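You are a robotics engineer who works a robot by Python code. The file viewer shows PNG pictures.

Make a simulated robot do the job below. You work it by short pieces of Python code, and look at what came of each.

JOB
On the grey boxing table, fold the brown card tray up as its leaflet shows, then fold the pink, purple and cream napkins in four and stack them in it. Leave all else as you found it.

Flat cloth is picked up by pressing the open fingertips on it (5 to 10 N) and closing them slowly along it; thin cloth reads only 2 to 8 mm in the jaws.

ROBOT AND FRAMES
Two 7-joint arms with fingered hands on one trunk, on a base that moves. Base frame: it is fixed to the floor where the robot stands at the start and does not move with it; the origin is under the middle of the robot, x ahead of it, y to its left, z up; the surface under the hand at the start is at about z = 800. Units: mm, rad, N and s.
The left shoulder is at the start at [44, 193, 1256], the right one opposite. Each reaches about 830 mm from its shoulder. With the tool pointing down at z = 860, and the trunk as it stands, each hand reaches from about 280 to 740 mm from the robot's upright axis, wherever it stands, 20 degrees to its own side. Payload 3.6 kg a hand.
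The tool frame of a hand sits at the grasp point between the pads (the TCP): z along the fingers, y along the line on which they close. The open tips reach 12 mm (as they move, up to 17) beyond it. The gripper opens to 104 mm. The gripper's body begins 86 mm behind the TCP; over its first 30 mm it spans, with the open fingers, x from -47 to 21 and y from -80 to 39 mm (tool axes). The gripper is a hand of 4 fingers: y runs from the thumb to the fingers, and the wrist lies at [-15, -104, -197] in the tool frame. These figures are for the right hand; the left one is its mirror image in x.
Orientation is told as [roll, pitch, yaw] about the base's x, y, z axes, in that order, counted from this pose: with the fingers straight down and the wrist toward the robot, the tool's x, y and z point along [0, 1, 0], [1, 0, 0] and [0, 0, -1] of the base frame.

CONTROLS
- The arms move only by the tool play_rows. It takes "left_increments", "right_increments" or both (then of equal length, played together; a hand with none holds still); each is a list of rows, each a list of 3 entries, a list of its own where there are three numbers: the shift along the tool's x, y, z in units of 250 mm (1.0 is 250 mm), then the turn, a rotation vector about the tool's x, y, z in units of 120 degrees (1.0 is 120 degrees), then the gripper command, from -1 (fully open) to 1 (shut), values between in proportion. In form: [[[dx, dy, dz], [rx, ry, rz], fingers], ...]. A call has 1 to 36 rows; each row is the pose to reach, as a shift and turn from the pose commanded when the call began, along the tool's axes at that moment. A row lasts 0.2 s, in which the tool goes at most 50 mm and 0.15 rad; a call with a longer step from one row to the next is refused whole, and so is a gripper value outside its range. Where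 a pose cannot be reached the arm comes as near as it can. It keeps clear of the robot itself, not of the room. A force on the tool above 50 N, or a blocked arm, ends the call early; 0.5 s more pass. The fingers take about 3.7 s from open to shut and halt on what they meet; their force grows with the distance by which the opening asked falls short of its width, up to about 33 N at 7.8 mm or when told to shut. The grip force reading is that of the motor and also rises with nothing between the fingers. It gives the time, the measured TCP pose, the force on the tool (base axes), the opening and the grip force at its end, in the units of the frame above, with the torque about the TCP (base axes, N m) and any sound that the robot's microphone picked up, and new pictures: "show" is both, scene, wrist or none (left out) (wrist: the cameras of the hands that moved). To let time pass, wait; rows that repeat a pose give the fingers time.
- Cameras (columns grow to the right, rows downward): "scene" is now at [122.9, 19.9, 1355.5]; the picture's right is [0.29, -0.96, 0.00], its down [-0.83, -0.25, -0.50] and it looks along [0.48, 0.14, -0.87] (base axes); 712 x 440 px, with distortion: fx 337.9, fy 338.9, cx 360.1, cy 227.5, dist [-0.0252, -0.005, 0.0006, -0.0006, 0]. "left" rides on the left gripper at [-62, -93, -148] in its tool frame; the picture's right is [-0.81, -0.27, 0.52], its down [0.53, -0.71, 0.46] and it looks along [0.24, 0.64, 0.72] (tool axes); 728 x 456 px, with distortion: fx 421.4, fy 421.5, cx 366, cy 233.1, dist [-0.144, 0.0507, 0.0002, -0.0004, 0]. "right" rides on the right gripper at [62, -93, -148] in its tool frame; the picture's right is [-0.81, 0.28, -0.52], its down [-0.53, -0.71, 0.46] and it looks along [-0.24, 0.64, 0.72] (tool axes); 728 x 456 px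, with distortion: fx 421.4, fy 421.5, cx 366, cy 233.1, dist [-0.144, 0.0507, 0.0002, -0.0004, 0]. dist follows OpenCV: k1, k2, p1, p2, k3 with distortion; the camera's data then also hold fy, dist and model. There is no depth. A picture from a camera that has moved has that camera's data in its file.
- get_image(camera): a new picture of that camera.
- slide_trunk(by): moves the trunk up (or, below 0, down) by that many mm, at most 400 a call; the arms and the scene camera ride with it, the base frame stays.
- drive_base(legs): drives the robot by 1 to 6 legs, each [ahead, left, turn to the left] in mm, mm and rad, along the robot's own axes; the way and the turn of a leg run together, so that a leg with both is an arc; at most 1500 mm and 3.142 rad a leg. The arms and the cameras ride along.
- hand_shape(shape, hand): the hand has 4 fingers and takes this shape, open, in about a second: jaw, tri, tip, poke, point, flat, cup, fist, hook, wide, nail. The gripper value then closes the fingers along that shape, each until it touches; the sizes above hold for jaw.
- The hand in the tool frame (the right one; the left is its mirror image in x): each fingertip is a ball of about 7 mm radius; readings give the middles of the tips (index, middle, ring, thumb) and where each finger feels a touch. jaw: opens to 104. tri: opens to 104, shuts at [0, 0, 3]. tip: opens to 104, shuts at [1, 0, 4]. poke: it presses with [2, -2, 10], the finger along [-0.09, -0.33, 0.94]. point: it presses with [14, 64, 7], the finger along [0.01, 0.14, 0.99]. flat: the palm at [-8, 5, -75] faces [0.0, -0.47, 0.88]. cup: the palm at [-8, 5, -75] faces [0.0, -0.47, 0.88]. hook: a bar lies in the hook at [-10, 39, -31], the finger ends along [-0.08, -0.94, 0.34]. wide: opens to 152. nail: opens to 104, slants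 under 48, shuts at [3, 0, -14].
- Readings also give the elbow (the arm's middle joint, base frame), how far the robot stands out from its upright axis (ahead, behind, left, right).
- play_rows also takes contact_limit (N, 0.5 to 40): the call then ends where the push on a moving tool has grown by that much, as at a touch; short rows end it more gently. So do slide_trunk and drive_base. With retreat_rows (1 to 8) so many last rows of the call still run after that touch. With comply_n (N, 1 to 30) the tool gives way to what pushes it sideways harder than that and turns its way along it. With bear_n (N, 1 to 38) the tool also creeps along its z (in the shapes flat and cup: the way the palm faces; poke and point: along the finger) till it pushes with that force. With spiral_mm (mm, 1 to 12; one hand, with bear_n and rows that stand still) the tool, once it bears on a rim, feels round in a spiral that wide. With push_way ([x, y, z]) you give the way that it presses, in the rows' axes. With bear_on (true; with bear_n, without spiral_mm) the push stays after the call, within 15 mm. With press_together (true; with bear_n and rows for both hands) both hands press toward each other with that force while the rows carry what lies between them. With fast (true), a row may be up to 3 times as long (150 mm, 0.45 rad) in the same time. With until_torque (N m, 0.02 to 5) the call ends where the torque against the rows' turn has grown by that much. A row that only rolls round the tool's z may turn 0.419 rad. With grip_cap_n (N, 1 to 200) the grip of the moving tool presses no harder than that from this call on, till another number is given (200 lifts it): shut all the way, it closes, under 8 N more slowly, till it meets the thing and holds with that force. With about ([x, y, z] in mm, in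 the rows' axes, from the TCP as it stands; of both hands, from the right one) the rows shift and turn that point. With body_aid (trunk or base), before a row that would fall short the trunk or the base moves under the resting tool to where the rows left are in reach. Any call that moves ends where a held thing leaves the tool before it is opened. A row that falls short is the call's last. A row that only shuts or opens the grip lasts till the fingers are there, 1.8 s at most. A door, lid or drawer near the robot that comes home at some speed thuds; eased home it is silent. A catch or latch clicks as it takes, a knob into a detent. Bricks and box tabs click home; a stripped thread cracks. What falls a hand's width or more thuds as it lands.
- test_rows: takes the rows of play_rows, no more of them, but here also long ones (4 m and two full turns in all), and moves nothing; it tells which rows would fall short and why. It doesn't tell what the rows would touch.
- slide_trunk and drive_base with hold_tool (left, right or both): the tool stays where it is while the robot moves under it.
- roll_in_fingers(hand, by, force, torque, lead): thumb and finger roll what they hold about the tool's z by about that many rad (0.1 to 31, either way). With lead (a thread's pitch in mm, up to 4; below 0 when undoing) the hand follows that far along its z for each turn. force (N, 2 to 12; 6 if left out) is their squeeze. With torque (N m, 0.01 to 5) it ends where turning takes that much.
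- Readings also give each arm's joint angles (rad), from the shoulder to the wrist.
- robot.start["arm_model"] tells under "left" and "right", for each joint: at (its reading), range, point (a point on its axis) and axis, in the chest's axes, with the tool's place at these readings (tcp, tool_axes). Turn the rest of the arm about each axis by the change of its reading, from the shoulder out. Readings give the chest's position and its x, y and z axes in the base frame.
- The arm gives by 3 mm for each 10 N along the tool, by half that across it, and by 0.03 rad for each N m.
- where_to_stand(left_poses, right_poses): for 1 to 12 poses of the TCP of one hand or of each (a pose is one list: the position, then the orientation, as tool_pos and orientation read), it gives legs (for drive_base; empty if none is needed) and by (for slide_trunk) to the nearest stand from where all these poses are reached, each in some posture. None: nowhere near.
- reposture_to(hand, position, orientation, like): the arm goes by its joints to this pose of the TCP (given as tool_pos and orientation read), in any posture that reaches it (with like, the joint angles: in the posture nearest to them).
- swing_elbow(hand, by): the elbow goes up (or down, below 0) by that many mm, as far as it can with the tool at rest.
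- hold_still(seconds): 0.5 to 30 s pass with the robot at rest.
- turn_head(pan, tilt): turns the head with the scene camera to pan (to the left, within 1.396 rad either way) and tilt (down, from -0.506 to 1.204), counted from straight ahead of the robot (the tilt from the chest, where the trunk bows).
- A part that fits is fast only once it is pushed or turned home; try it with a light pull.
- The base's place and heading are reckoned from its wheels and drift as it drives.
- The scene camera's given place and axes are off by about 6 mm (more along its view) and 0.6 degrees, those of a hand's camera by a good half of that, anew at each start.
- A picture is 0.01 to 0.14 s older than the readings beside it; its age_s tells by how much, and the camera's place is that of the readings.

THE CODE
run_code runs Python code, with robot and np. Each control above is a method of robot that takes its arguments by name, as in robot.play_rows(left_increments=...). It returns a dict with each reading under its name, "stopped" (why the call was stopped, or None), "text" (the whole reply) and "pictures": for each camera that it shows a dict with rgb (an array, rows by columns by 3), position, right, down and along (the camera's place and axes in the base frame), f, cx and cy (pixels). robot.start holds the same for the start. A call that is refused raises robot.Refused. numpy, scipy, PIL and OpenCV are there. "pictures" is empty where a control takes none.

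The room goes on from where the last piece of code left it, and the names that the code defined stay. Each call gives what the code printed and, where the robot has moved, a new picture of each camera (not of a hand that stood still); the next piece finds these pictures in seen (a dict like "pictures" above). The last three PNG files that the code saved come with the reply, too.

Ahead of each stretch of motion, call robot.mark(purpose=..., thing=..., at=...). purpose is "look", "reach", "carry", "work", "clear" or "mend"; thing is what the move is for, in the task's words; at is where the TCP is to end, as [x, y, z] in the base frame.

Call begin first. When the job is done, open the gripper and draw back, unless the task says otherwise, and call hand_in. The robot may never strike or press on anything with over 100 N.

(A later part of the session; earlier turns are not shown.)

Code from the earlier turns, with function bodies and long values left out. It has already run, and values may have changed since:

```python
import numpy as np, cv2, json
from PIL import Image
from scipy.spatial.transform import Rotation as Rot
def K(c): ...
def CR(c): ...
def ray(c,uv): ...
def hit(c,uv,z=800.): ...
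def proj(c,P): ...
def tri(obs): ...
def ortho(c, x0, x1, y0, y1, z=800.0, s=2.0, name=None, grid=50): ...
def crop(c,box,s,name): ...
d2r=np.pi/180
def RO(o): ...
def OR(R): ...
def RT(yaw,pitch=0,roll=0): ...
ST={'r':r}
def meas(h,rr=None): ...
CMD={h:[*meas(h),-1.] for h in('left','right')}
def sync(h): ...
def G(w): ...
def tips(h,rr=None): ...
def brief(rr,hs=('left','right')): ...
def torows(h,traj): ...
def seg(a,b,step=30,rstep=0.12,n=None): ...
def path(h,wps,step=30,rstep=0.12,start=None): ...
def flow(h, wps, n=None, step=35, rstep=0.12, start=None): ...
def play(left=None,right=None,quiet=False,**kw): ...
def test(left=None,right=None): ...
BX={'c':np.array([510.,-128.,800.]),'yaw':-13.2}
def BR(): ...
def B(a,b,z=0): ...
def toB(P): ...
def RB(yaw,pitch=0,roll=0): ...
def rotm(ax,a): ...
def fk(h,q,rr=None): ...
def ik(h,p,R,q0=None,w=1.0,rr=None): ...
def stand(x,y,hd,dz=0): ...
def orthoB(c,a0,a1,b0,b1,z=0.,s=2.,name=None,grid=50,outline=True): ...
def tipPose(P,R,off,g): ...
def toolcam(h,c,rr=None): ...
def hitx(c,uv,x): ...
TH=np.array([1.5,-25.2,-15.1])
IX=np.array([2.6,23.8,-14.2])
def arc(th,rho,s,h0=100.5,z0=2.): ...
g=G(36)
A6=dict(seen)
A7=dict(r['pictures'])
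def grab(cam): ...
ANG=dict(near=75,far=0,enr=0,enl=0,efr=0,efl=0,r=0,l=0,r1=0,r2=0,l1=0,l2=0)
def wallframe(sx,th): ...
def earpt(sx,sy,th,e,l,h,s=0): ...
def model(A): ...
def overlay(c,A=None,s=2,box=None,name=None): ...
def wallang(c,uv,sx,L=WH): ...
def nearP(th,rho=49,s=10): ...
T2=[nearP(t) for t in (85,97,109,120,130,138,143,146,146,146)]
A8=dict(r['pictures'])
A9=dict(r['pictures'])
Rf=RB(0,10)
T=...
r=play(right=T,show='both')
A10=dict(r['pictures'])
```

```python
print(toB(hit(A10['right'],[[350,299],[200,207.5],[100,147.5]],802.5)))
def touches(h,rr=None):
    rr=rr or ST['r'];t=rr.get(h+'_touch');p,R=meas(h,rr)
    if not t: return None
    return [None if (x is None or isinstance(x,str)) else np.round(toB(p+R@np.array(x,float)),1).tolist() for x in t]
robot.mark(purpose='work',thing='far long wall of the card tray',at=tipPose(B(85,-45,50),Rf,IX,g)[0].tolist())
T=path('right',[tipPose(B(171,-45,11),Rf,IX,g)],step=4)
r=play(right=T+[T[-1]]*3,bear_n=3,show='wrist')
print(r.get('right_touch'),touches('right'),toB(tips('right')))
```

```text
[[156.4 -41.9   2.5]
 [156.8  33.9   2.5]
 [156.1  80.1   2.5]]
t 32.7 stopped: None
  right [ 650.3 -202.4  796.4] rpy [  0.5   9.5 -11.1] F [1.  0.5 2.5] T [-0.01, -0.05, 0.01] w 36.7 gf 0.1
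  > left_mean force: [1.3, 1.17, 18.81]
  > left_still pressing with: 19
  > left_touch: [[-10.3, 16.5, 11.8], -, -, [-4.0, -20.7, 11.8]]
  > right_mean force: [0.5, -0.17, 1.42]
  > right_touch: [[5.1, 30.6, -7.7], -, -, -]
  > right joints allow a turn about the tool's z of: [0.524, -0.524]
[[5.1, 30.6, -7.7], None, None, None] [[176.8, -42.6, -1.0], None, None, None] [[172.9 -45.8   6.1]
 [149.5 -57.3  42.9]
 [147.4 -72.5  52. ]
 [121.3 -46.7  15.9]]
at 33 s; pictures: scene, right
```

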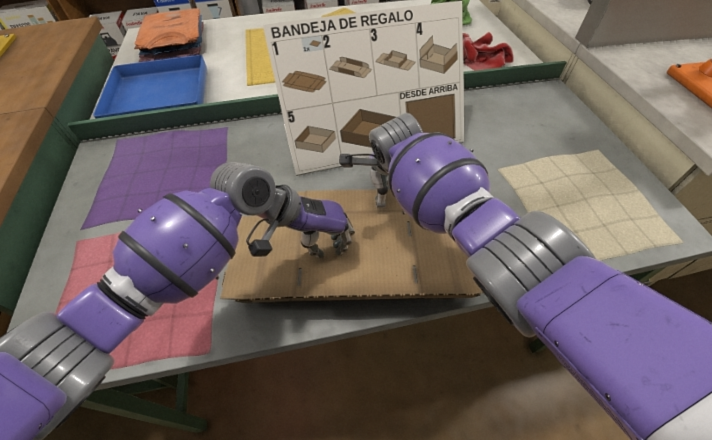

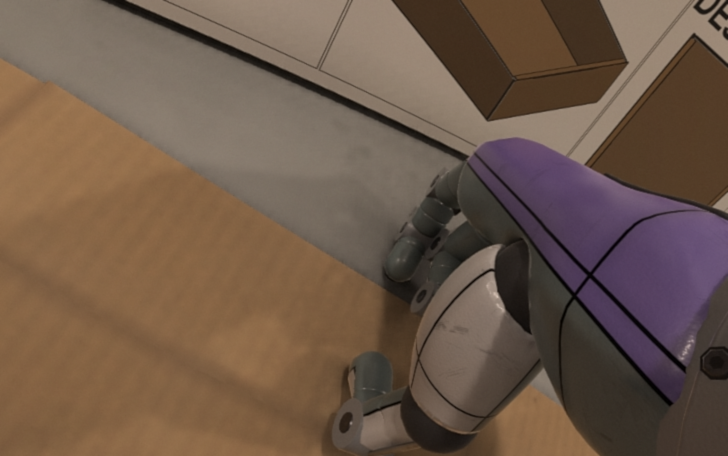

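```python
crop(A8['left'],(260,0,520,150),5,'a.png')
Lnow=grab('left');Image.fromarray(Lnow['rgb']).save('b.png')
crop(seen['right'],(340,200,460,330),8,'c.png')
pA8=np.array([462.4,-171.3,828.9]);RA8=RO(np.array([0,-8.4,20.9])*d2r)
c2=dict(A8['left']);c2['position']=RA8.T@(c2['position']-pA8)
for k in('right','down','along'): c2[k]=RA8.T@np.asarray(c2[k])
print(hitx(c2,np.array([[385,118],[446,147]])/1.3,9),hitx(c2,np.array([[483,120]])/1.3,2), proj(c2,[IX,TH]))
```

```text
[[  9.   53.9 -42.8]
 [  9.   41.9 -20.3]] [[  2.   23.6 -15.4]] [[372.8  95. ]
 [448.6  34.5]]
at 33 s; pictures: a.png, b.png, c.png
```

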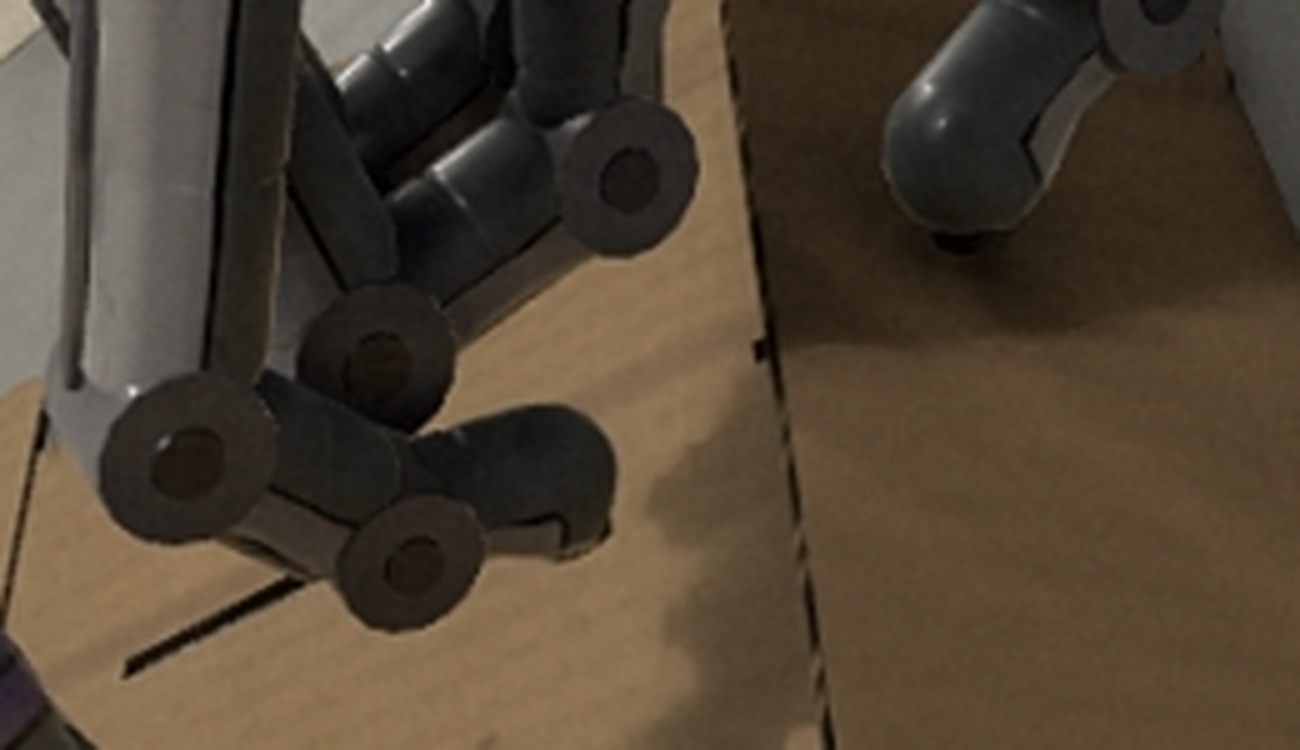

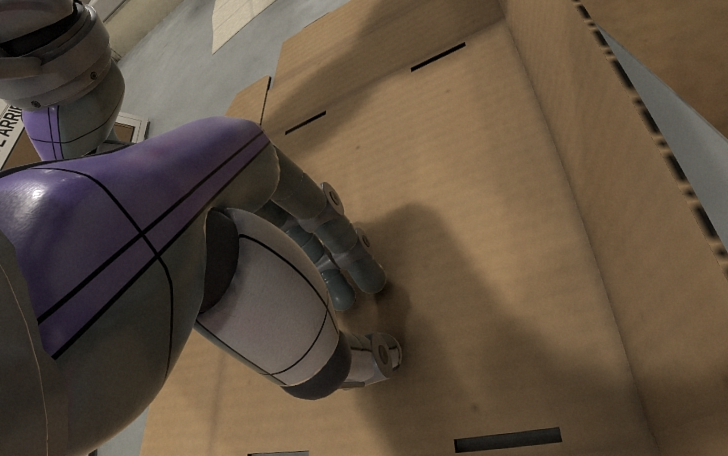

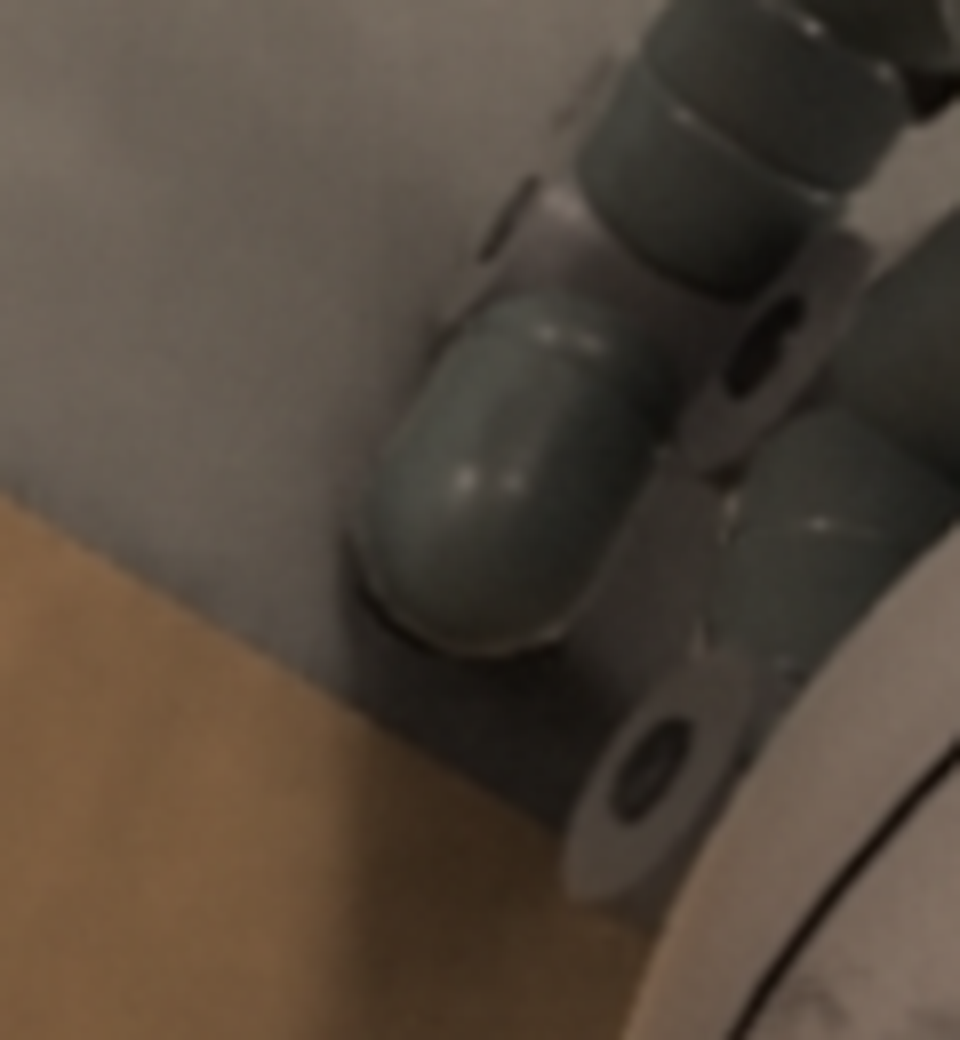

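```python
IXn=np.array(r['right_fingertips'][0])
Rf=RB(0,4)
T=[tipPose(B(a,-45.8,6.3),RB(0,p),IXn,g) for a,p in((170,7),(167,4),(165,4),(163,4),(161,4),(159.5,4),(159.5,4),(159.5,4))]
r=play(right=T,bear_n=4,show='wrist')
print(r.get('right_touch'),touches('right'),r['right_fingertips'],toB(tips('right')))
crop(r['pictures']['right'],(340,200,460,330),8,'c.png')
```

```text
t 35.0 stopped: None
  right [ 640.  -202.5  794.9] rpy [ -0.2   3.9 -11. ] F [ 5.7 -3.4  2.9] T [0.06, -0.04, -0.02] w 37.0 gf 0.3
  > left_mean force: [0.83, 2.16, 20.0]
  > left_still pressing with: 19
  > left_touch: [[-9.6, 16.6, 11.6], -, -, [-3.5, -20.3, 11.8]]
  > right_mean force: [6.75, -1.02, 3.92]
  > right_touch: [[-0.2, 22.6, -7.6], -, -, -]
  > right joints allow a turn about the tool's z of: [0.698, -0.873]
[[-0.2, 22.6, -7.6], None, None, None] [[158.3, -49.8, 0.9], None, None, None] [[1.2, 26.3, -13.2], [-9.3, -3.5, -46.6], [-24.4, -7.1, -55.4], [1.2, -25.8, -14.7]] [[162.4 -48.4   6.3]
 [134.9 -58.8  41.7]
 [131.9 -73.9  50.7]
 [110.5 -48.4  11.3]]
at 35 s; pictures: scene, right, c.png
```

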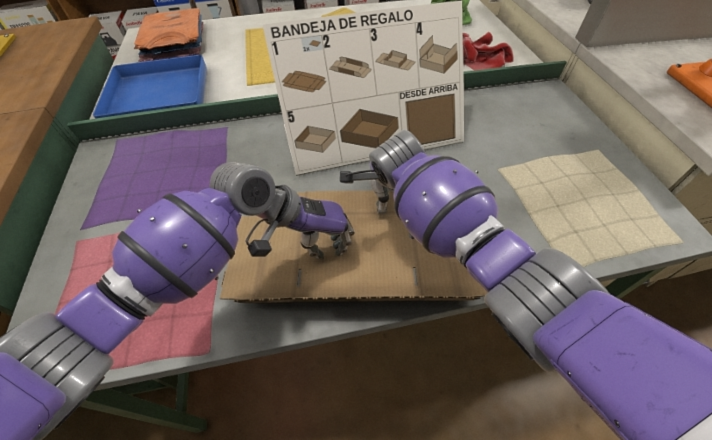

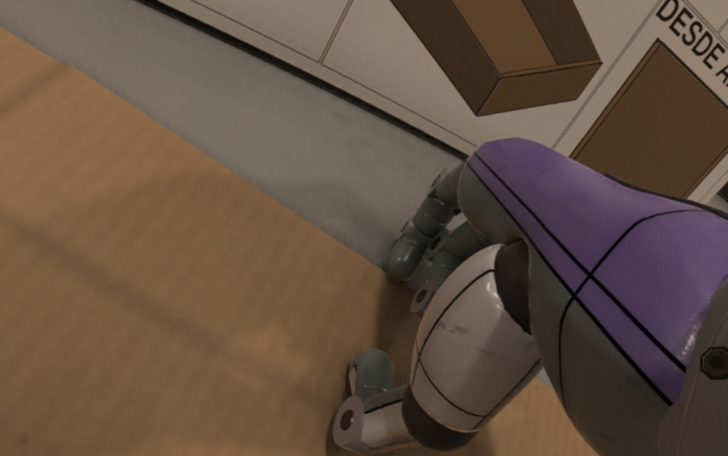

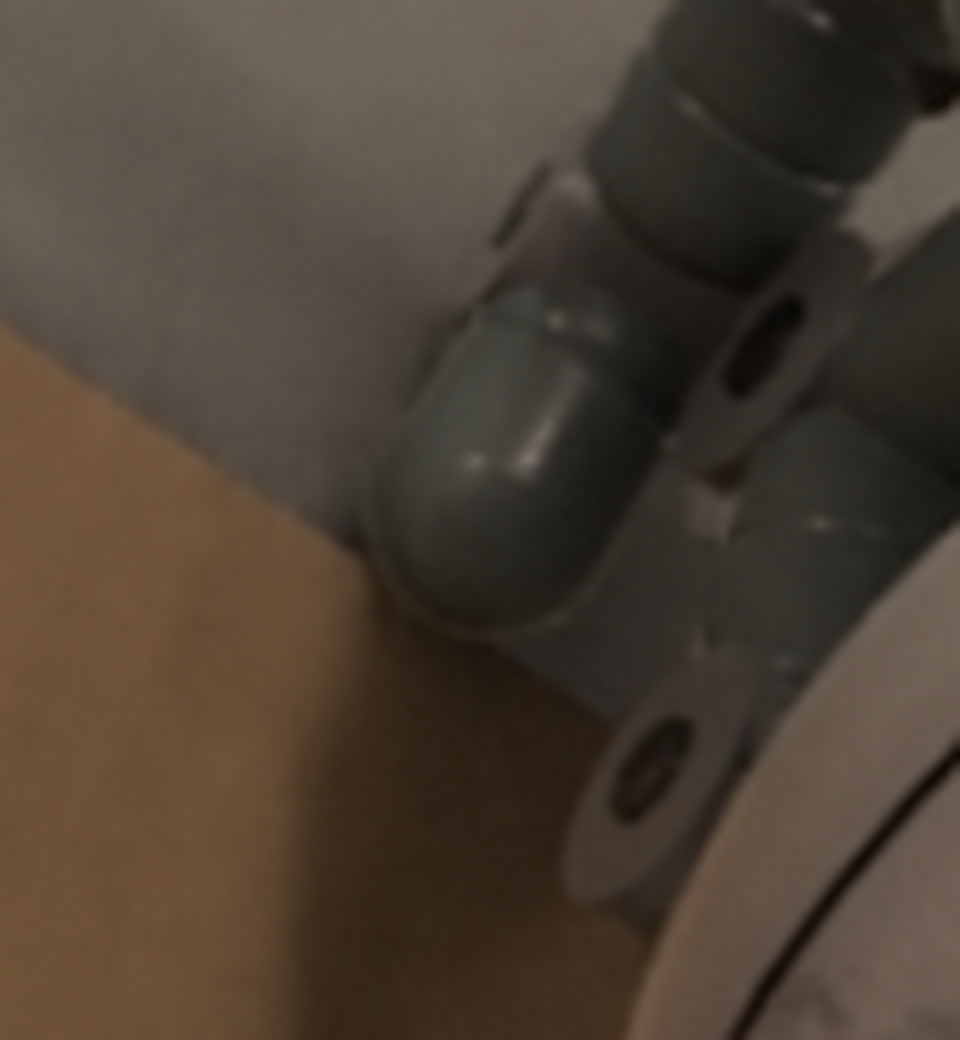

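```python
sync('right');p0,Rr0,_=CMD['right']
def farlift(th,extra=1.2):
    t=th*d2r;return (p0+BR()@np.array([-61*(1-np.cos(t))-extra,0,61*np.sin(t)]),Rr0,g)
r=play(right=[farlift(t,e) for t,e in((0.5,1.0),(2,1.5),(4,1.5),(7,1.5),(11,1.5),(15,1.5))],show='both')
print(r.get('right_touch'),touches('right'),r['right_fingertips'],toB(tips('right')))
crop(r['pictures']['right'],(340,200,460,330),8,'c.png')
```

```text
t 36.8 stopped: None
  right [ 634.1 -199.9  808.4] rpy [ -0.3   4.3 -11. ] F [ 0.  -0.3  0. ] T [0.04, -0.01, 0.01] w 34.0 gf 0.1
  > left_still pressing with: 19
  > left_touch: [[-10.1, 17.4, 12.1], -, -, [-5.3, -22.1, 12.2]]
  > right joints allow a turn about the tool's z of: [0.873, -1.047]
None None [[1.8, 22.1, -14.8], [-9.3, -3.5, -46.6], [-24.4, -7.1, -55.4], [1.2, -25.8, -14.7]] [[152.1 -46.3  21.5]
 [128.9 -57.3  55.2]
 [126.  -72.3  64.3]
 [104.3 -46.9  25. ]]
at 37 s; pictures: scene, right, c.png
```

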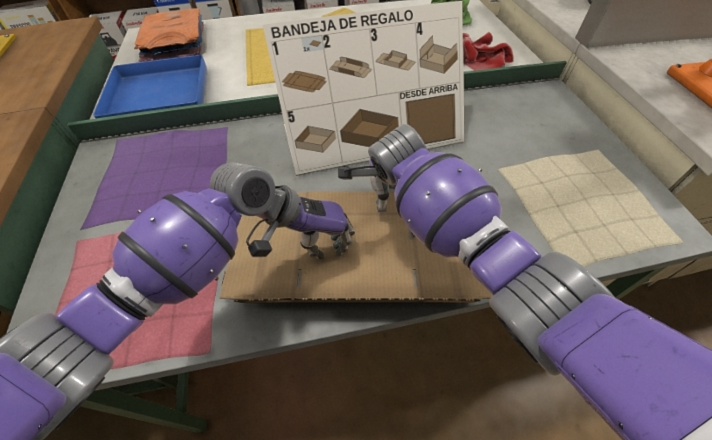

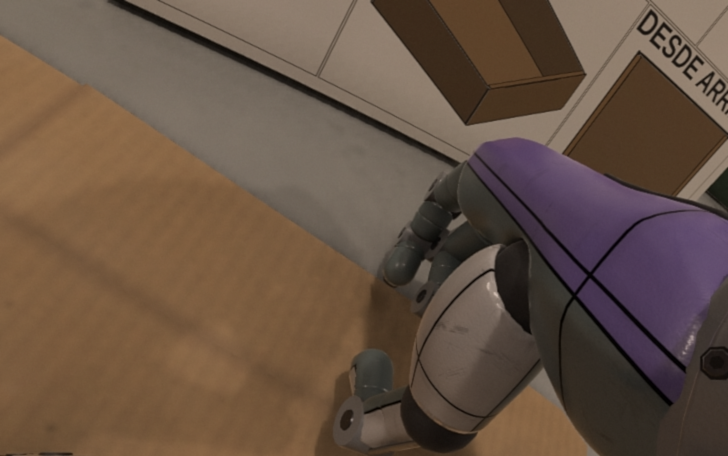

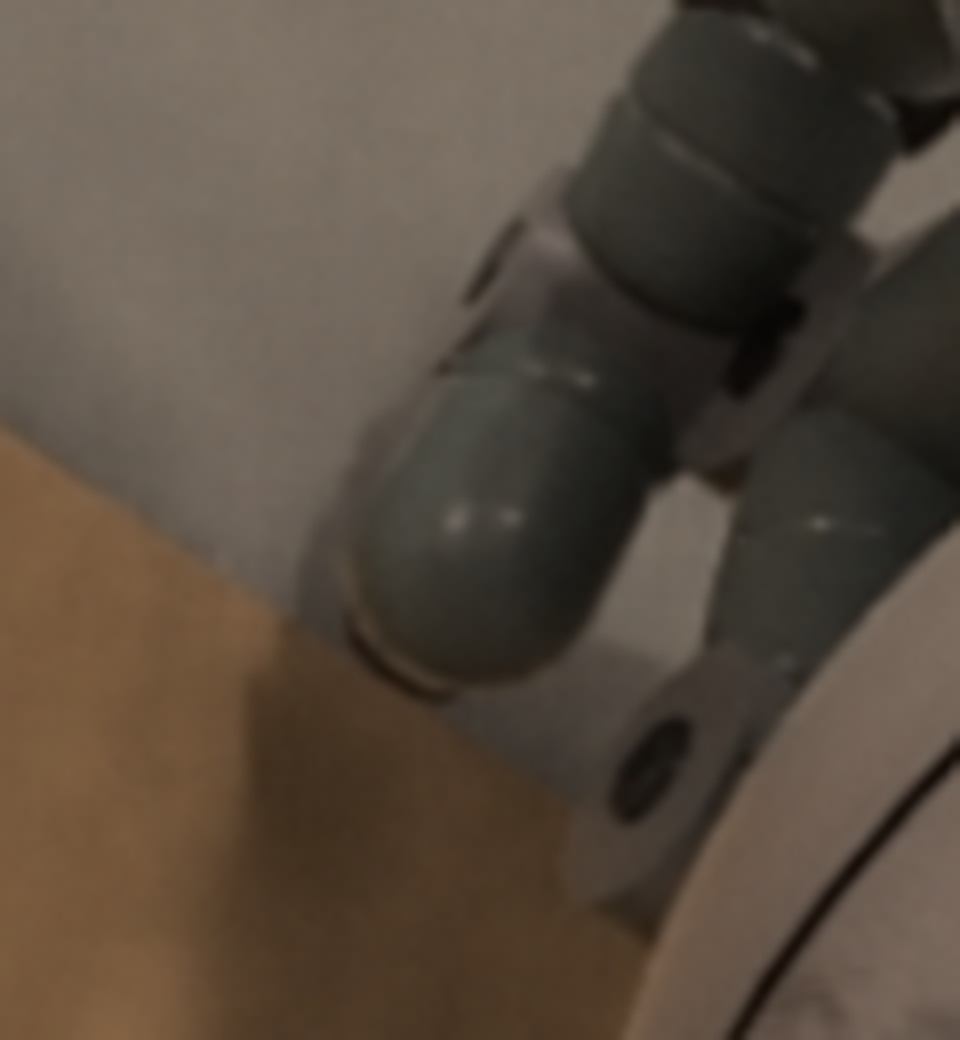

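```python
A11=dict(seen);A11['left']=grab('left')
orthoB(A11['left'],-180,180,-280,140,z=2,s=2.5,name='a.png');
ortho(A9['right'],320,440,-200,160,z=799,s=3.5,name='b.png');
ortho(A11['scene'],300,760,-500,250,z=799,s=1.8,name='c.png');
print(hit(A7['left'],[[650,76],[700,118]],799),hit(A6['left'],[[650,77],[700,118]],799))
```

```text
[[ 368.  -129.6  799. ]
 [ 367.2  -97.   799. ]] [[ 368.4 -128.6  799. ]
 [ 367.1  -96.6  799. ]]
at 37 s; pictures: a.png, b.png, c.png
```

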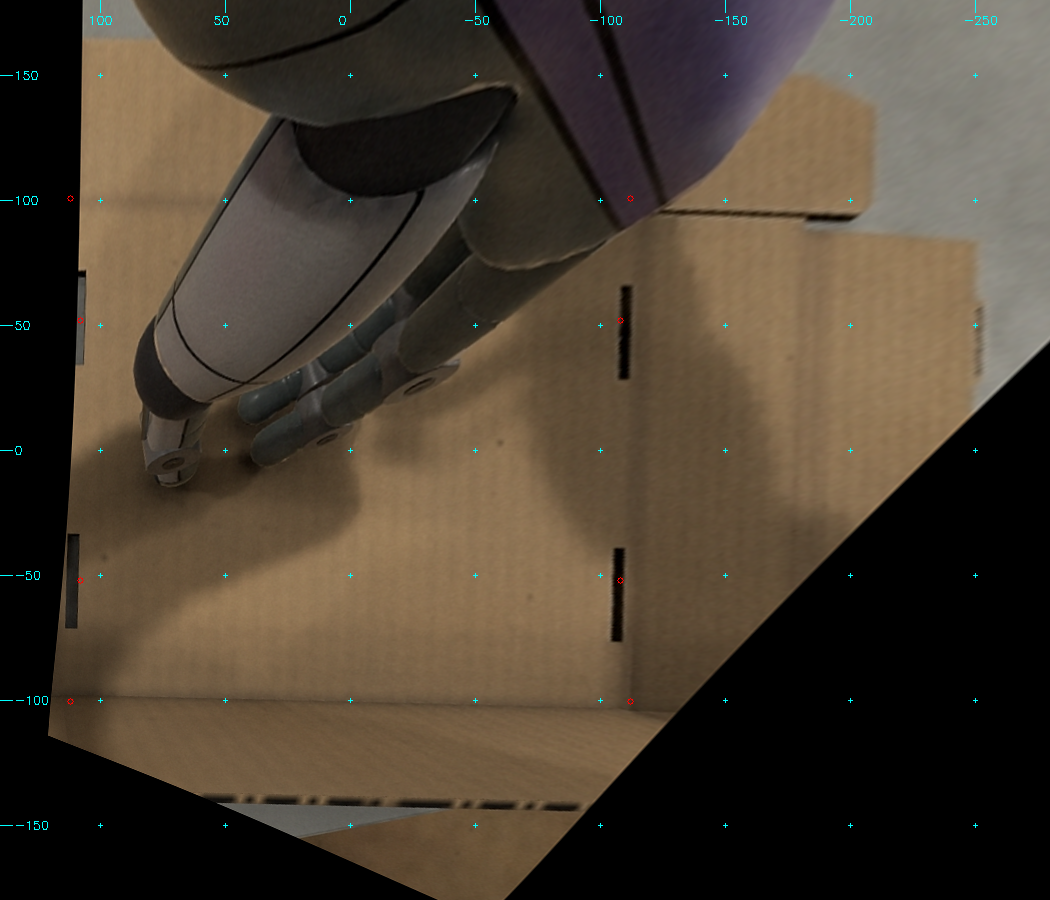

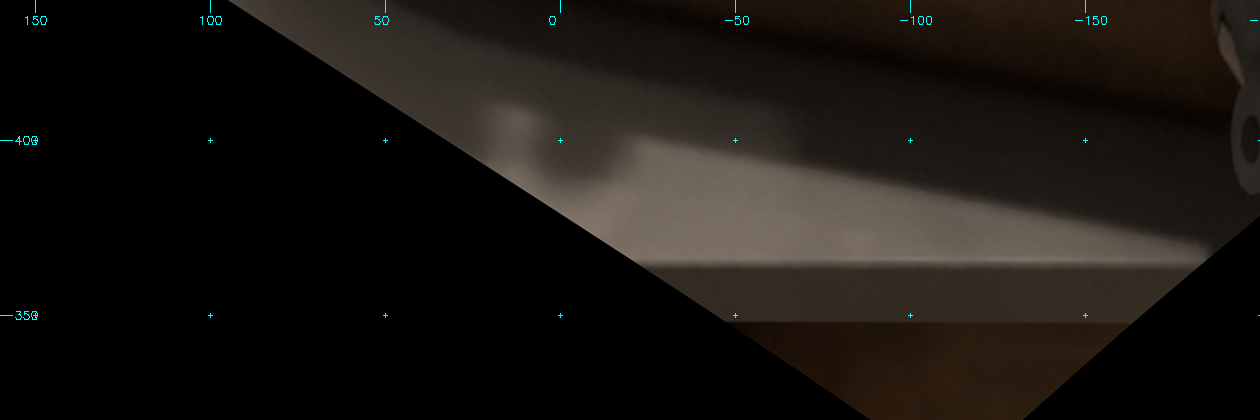

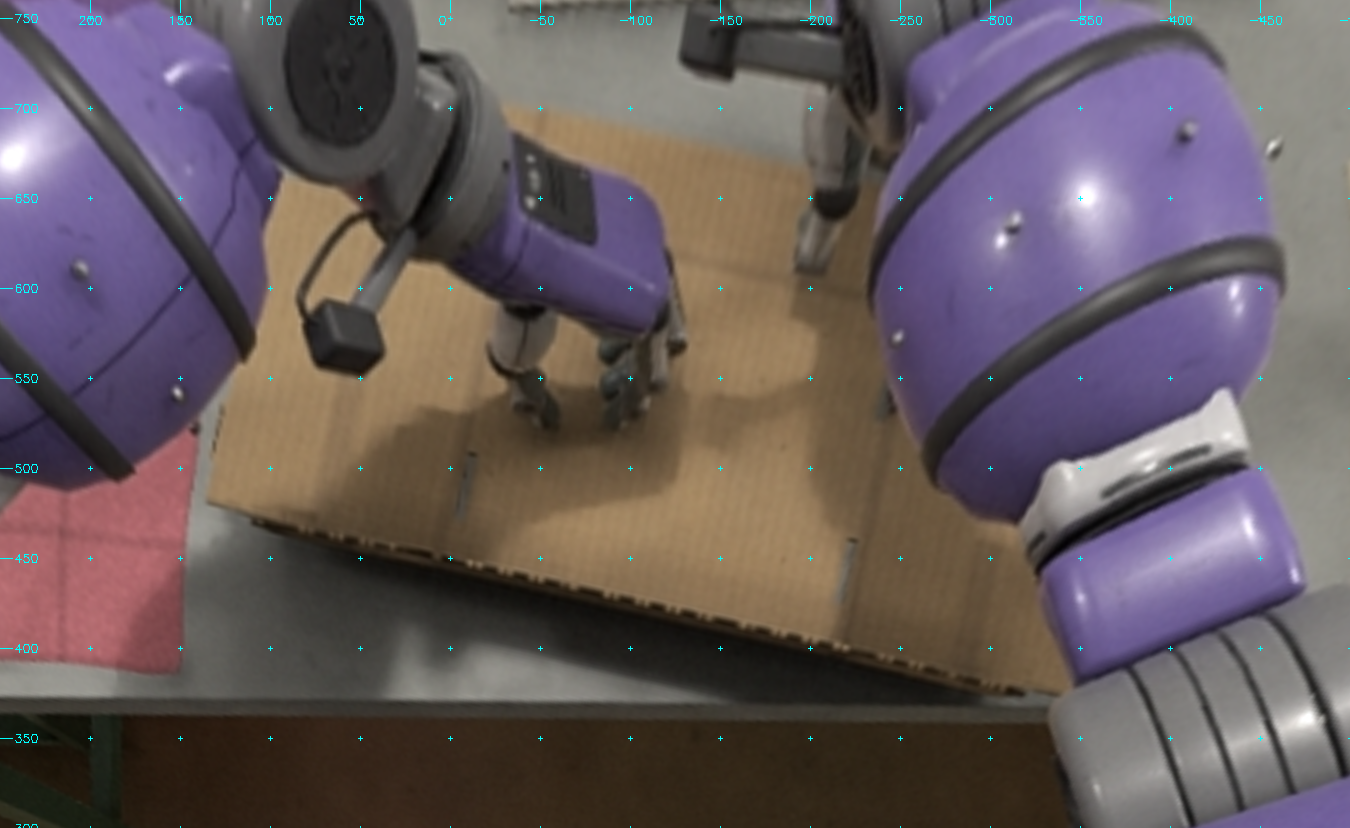

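```python
BX['c']=B(-5,0,0);BX['yaw']-=1.3
print(BX)
sync('left')
pl,Rl,gl=CMD['left']
TL=flow('left',[(pl+[0,0,11],Rl,G(30)),(B(-55,40,30),RB(-84),G(90)),(B(-80,36,24),RB(-87.6),-1),(B(-86,36,16.5),RB(-87.6),-1)],n=17)
IXw=np.array([1.5,41,-5.])
TR=flow('right',[tipPose([645,-205,838],RT(-4,12),IX,G(45)),tipPose([616,-198,835],RT(8,24),IXw,G(70))],n=17)
test(left=TL,right=TR)
robot.mark(purpose='reach',thing='foot of the near wall, to draw the tray blank to the table edge',at=B(-86,36,16.5).tolist())
r=play(left=TL,right=TR)
print(r['left_fingertips'],toB(tips('left')));print(r['right_fingertips'],tips('right'))
```

```text
{'c': array([ 511.7, -127.1,  800. ]), 'yaw': -12.25}
every row is in reach
left fingertips at the last pose, as now bent (base frame): [[425.0, -88.0, 803.0], [442.0, -90.0, 803.0], [457.0, -94.0, 807.0], [436.0, -53.0, 804.0]]
right fingertips at the last pose, as now bent (base frame): [[600.0, -198.0, 850.0], [592.0, -210.0, 890.0], [594.0, -226.0, 898.0], [557.0, -205.0, 870.0]]
t 40.7 stopped: None
  left [436.1 -73.5 812.3] rpy [  0.3  -0.9 -99.7] F [2.3 0.8 9.8] T [-0.47, -0.02, 0.18] w 95.0 gf 0.1
  right [ 575.1 -203.1  844.9] rpy [-0.1 24.4  8. ] F [-0.2  0.3 -0.7] T [-0.03, -0.04, 0.0] w 69.9 gf 0.0
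  > left_touch: [-, [9.1, 62.0, 9.7], -, [0.3, -58.5, 8.1]]
  > left joints allow a turn about the tool's z of: [1.396, -1.745]
  > right joints allow a turn about the tool's z of: [1.222, -0.698]
[[-7.4, 59.2, 3.6], [12.6, 59.5, 2.7], [28.0, 59.2, 0.6], [-0.4, -59.1, 1.2]] [[-90.  -23.2   9.6]
 [-70.  -22.5  10.6]
 [-54.7 -21.5  12.8]
 [-88.3  95.4  10.2]]
[[-0.6, 41.7, 3.8], [-9.3, -3.5, -46.6], [-24.4, -7.1, -55.4], [0.5, -43.0, 1.9]] [[ 611.2 -198.6  824.2]
 [ 592.3 -210.   888.8]
 [ 594.8 -224.9  898.3]
 [ 535.5 -208.2  860.9]]
at 41 s; pictures: scene, right, left
```

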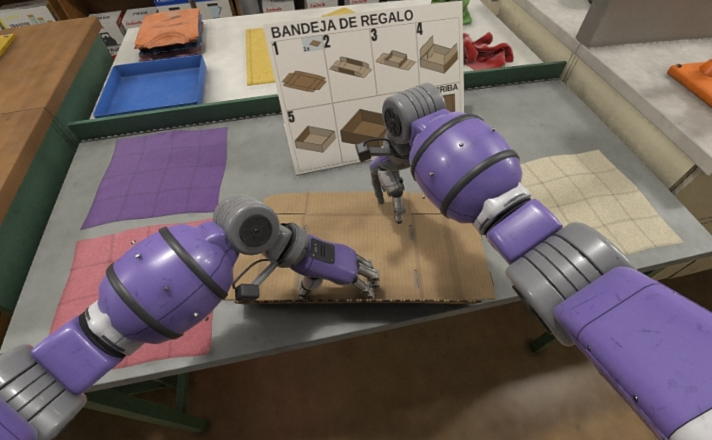

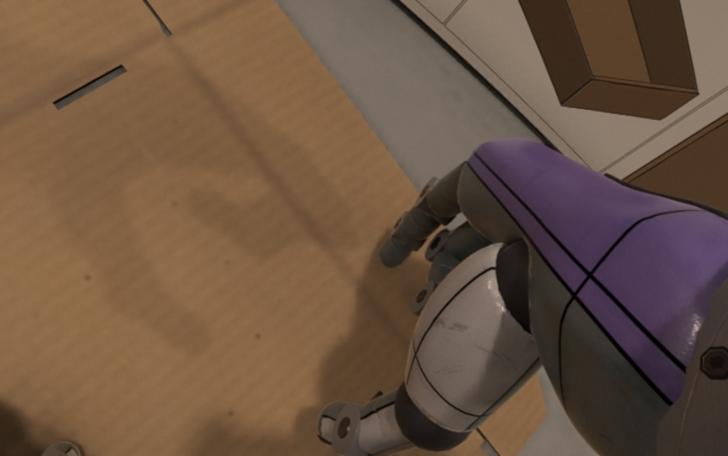

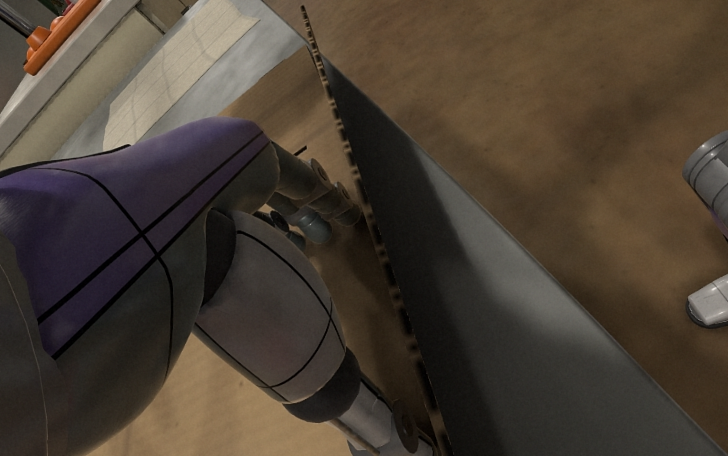

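```python
def sync(h,comp=True):
    p,R=meas(h);rr=ST['r']
    if comp and h+'_force' in rr:
        F=R.T@np.array(rr[h+'_force']);Tq=np.array(rr[h+'_ft_torque'])
        if np.linalg.norm(F)>1.5:
            p=p-R@(F*[.15,.15,.3]);R=Rot.from_rotvec(-0.03*Tq).as_matrix()@R
    CMD[h][0],CMD[h][1]=p,R
sync('left');print(CMD['left'][0],OR(CMD['left'][1])/d2r)
robot.mark(purpose='carry',thing='card tray blank, to the table edge',at=[338,-96,815.5])
TL=flow('left',[(B(-88,36,15.5),RB(-87.6),-1),(B(-95,36,15.5),RB(-87.6),-1),([375,-88,815.5],RT(-90),-1),([338.5,-96,815.5],RT(-87.6),-1)],step=12,n=14)
test(left=TL)
r=play(left=TL,show='both');print(tips('left'))
A12=dict(r['pictures']);A12['right']=grab('right')
ortho(A12['scene'],250,760,-500,250,z=801,s=1.8,name='a.png');
ortho(A12['right'],450,680,-260,0,z=801,s=3,name='b.png');
```

```text
[435.8 -73.6 809.4] [   0.1   -0.1 -100. ]
every row is in reach
left fingertips at the last pose, as now bent (base frame): [[332.0, -154.0, 810.0], [350.0, -154.0, 809.0], [367.0, -152.0, 812.0], [333.0, -35.0, 812.0]]
t 45.3 stopped: None
  left [336.7 -95.  814.5] rpy [ -0.1   0.2 -87.7] F [ 0.5 -0.1  1. ] T [-0.08, 0.01, 0.03] w 95.9 gf 0.1
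  > left_touch: [[-11.2, 49.2, 8.6], [14.0, 61.9, 12.1], -, -]
  > left joints allow a turn about the tool's z of: [4.014, -1.047]
[[ 332.9 -143.4  809.7]
 [ 350.  -153.7  809.8]
 [ 367.  -153.   813.7]
 [ 335.1  -35.4  813.6]]
at 46 s; pictures: scene, left, a.png, b.png
```

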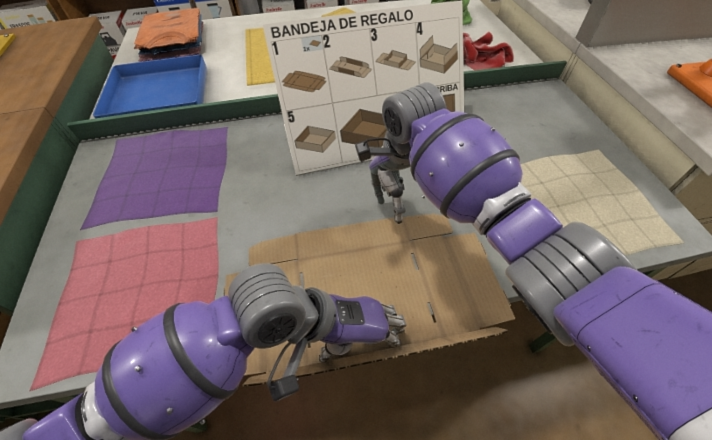

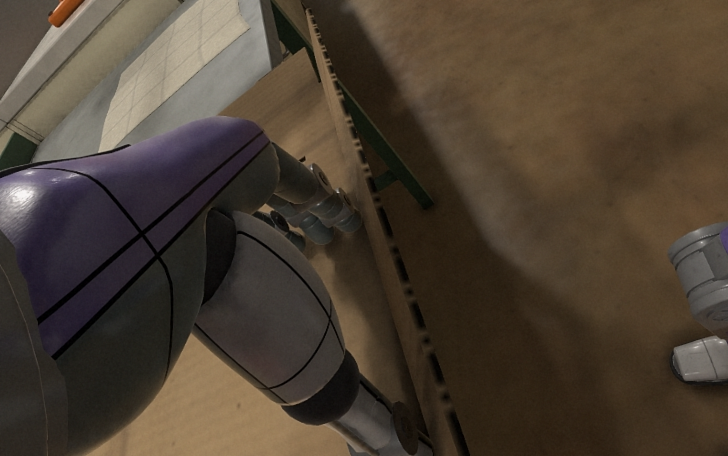

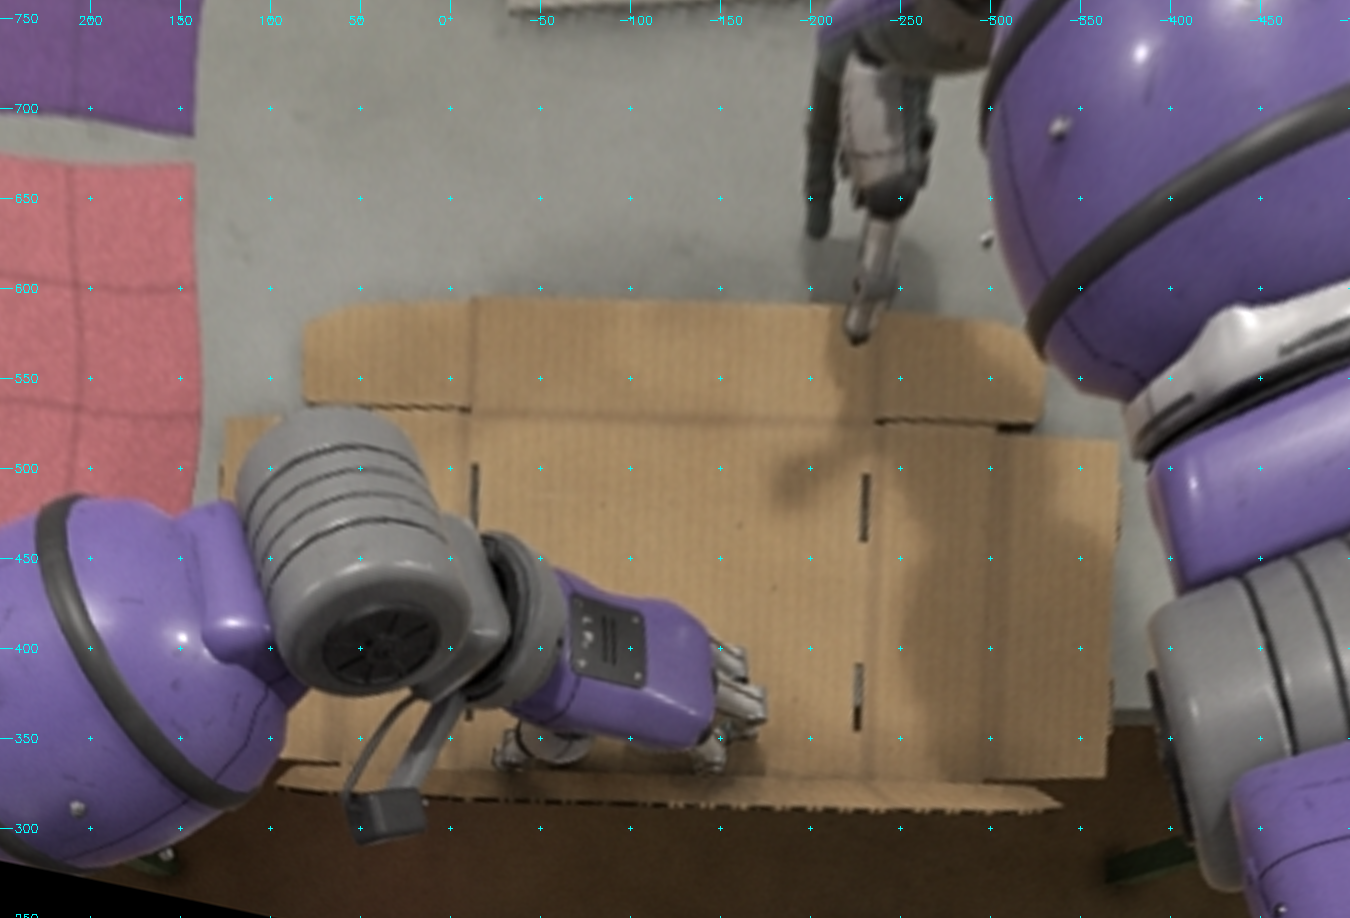

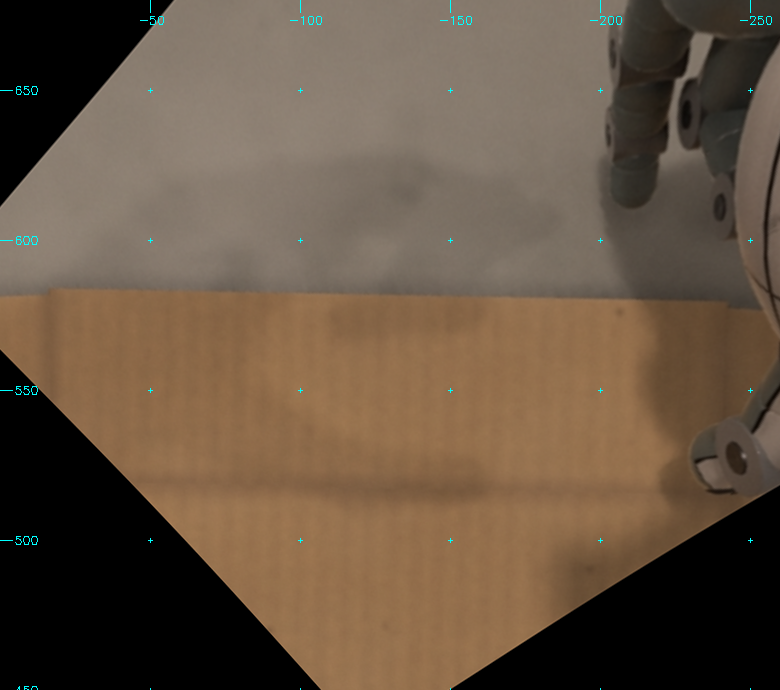

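```python
BX['c']=np.array([423.,-124,799.]);BX['yaw']=-1.2
sync('left')
Rt=Rot.from_euler('y',-12,degrees=True).as_matrix()@RT(-87.6,-1.2)
robot.mark(purpose='work',thing='card tray blank, tipped to raise the far wall',at=[337,-95,810.5])
TL=path('left',[([337,-95,814],Rt,-1)],rstep=0.06)
TL+=seg(TL[-1],([337,-95,810.5],Rt,-1),n=3)
r=play(left=TL,show='both');print(tips('left'),touches('left'))
A13=dict(r['pictures']);A13['right']=grab('right')
ortho(A13['scene'],250,760,-500,250,z=801,s=1.8,name='a.png');
Image.fromarray(A13['right']['rgb']).save('b.png')
ortho(A13['right'],450,680,-260,0,z=801,s=3,name='c.png');
```

```text
t 48.9 stopped: None
  left [336.8 -94.  810.1] rpy [ 11.7  -1.3 -87.8] F [-0.4  0.7  1.2] T [0.03, 0.0, 0.02] w 93.7 gf 0.2
  > left_touch: [-, -, -, [-0.8, -60.7, 8.1]]
  > left joints allow a turn about the tool's z of: [4.363, -0.524]
[[ 334.1 -152.7  806.9]
 [ 349.4 -152.8  808.9]
 [ 366.6 -152.   816.5]
 [ 335.1  -35.8  808.4]] [None, None, None, [-89.6, 88.6, 1.6]]
at 50 s; pictures: scene, left, a.png, b.png, c.png
```

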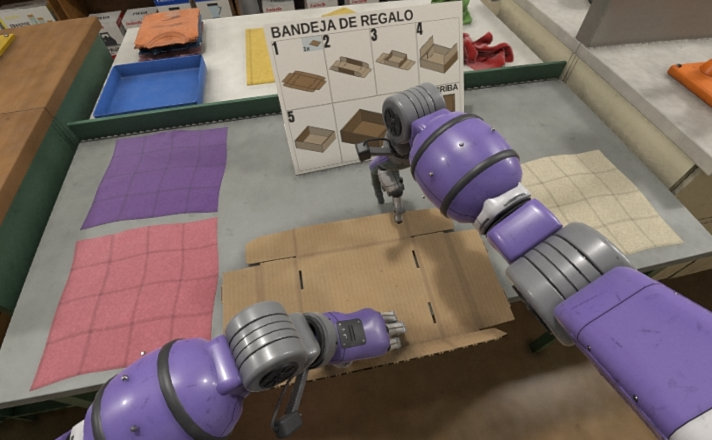

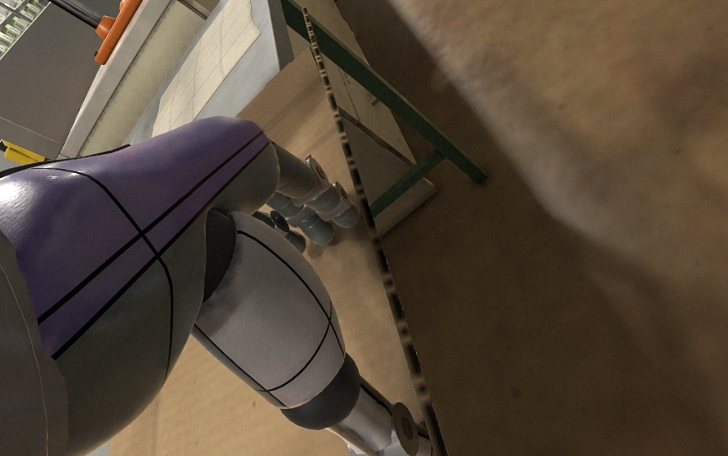

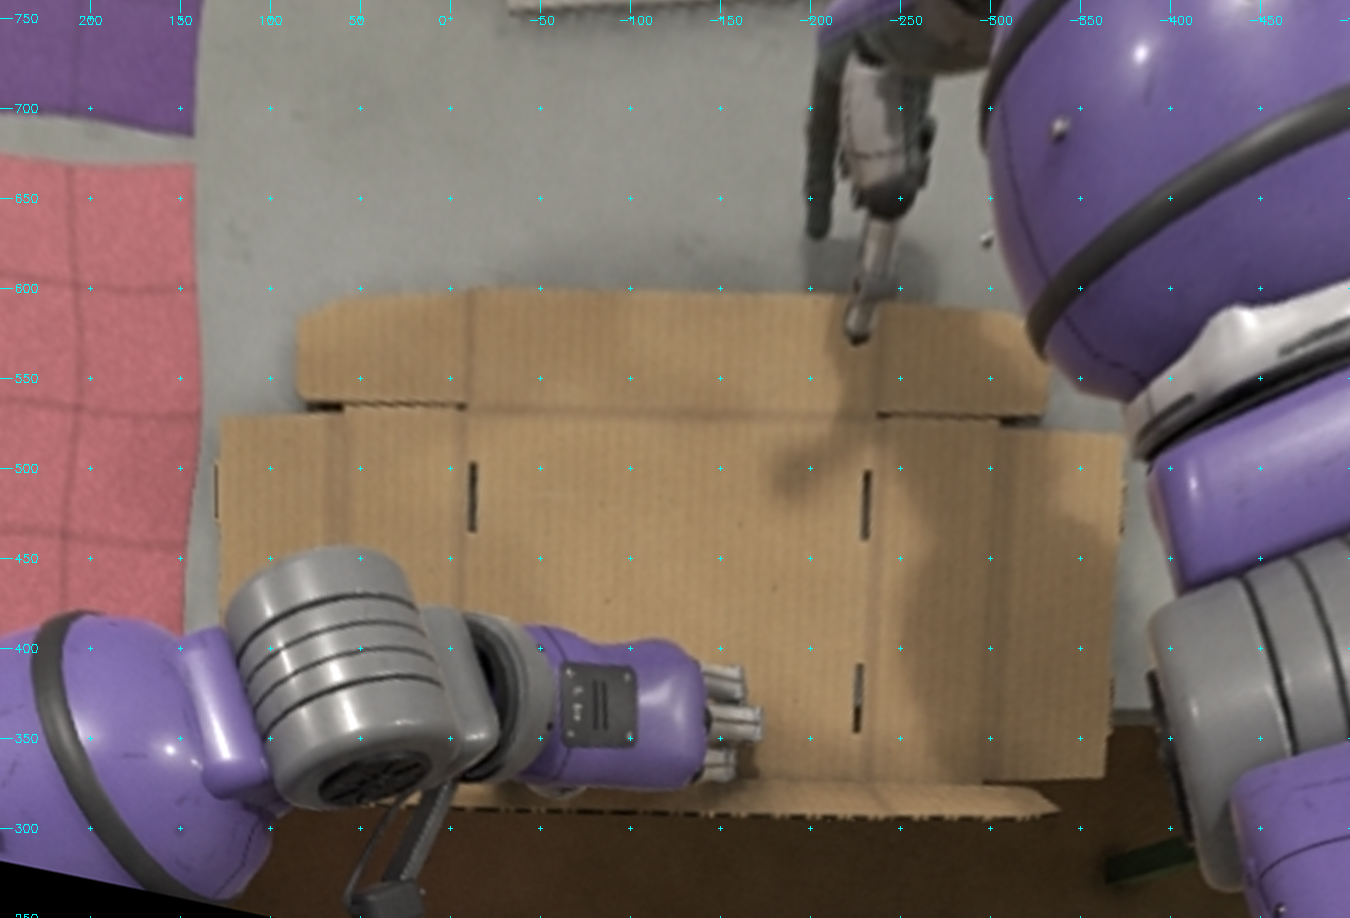

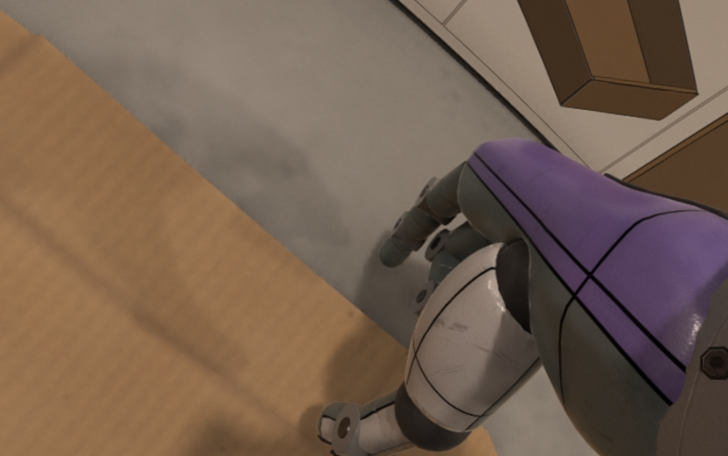

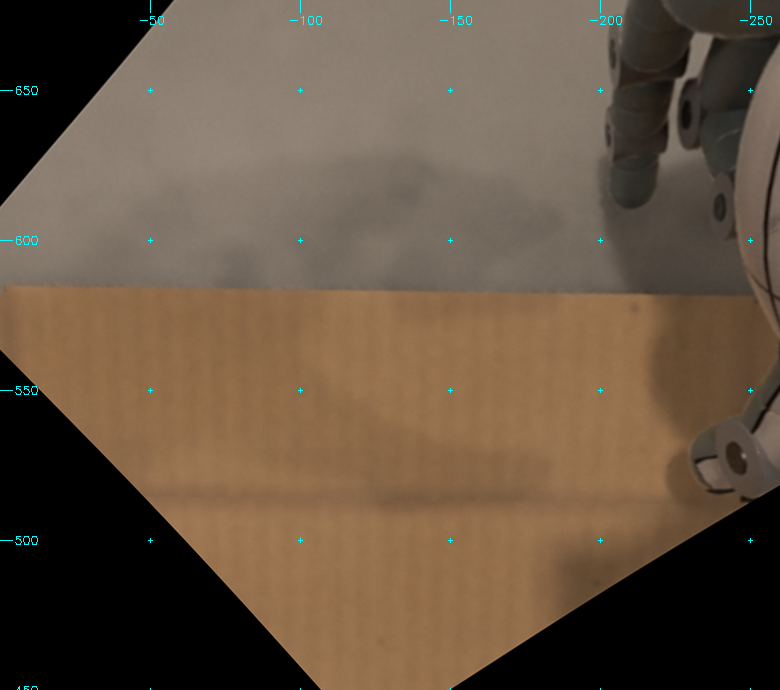

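```python
c=A13['right'];print(c['position'])
for z in (801,810,815,820,825):
    a=hit(c,[[44,36],[351,314]],z);print(z,a,np.linalg.norm(a[0]-a[1]))
Image.fromarray(A12['right']['rgb']).save('a.png')
crop(A13['scene'],(240,190,480,290),6,'b.png')
```

```text
[ 542.6 -144.2 1018.6]
801 [[ 585.3   -4.   801. ]
 [ 577.2 -212.   801. ]] 208.08759611697639
810 [[ 583.5   -9.8  810. ]
 [ 575.7 -209.2  810. ]] 199.48103193934412
815 [[ 582.5  -13.1  815. ]
 [ 575.  -207.6  815. ]] 194.69960739621501
820 [[ 581.5  -16.3  820. ]
 [ 574.2 -206.   820. ]] 189.918182853086
825 [[ 580.6  -19.5  825. ]
 [ 573.4 -204.5  825. ]] 185.13675830995692
at 50 s; pictures: a.png, b.png
```

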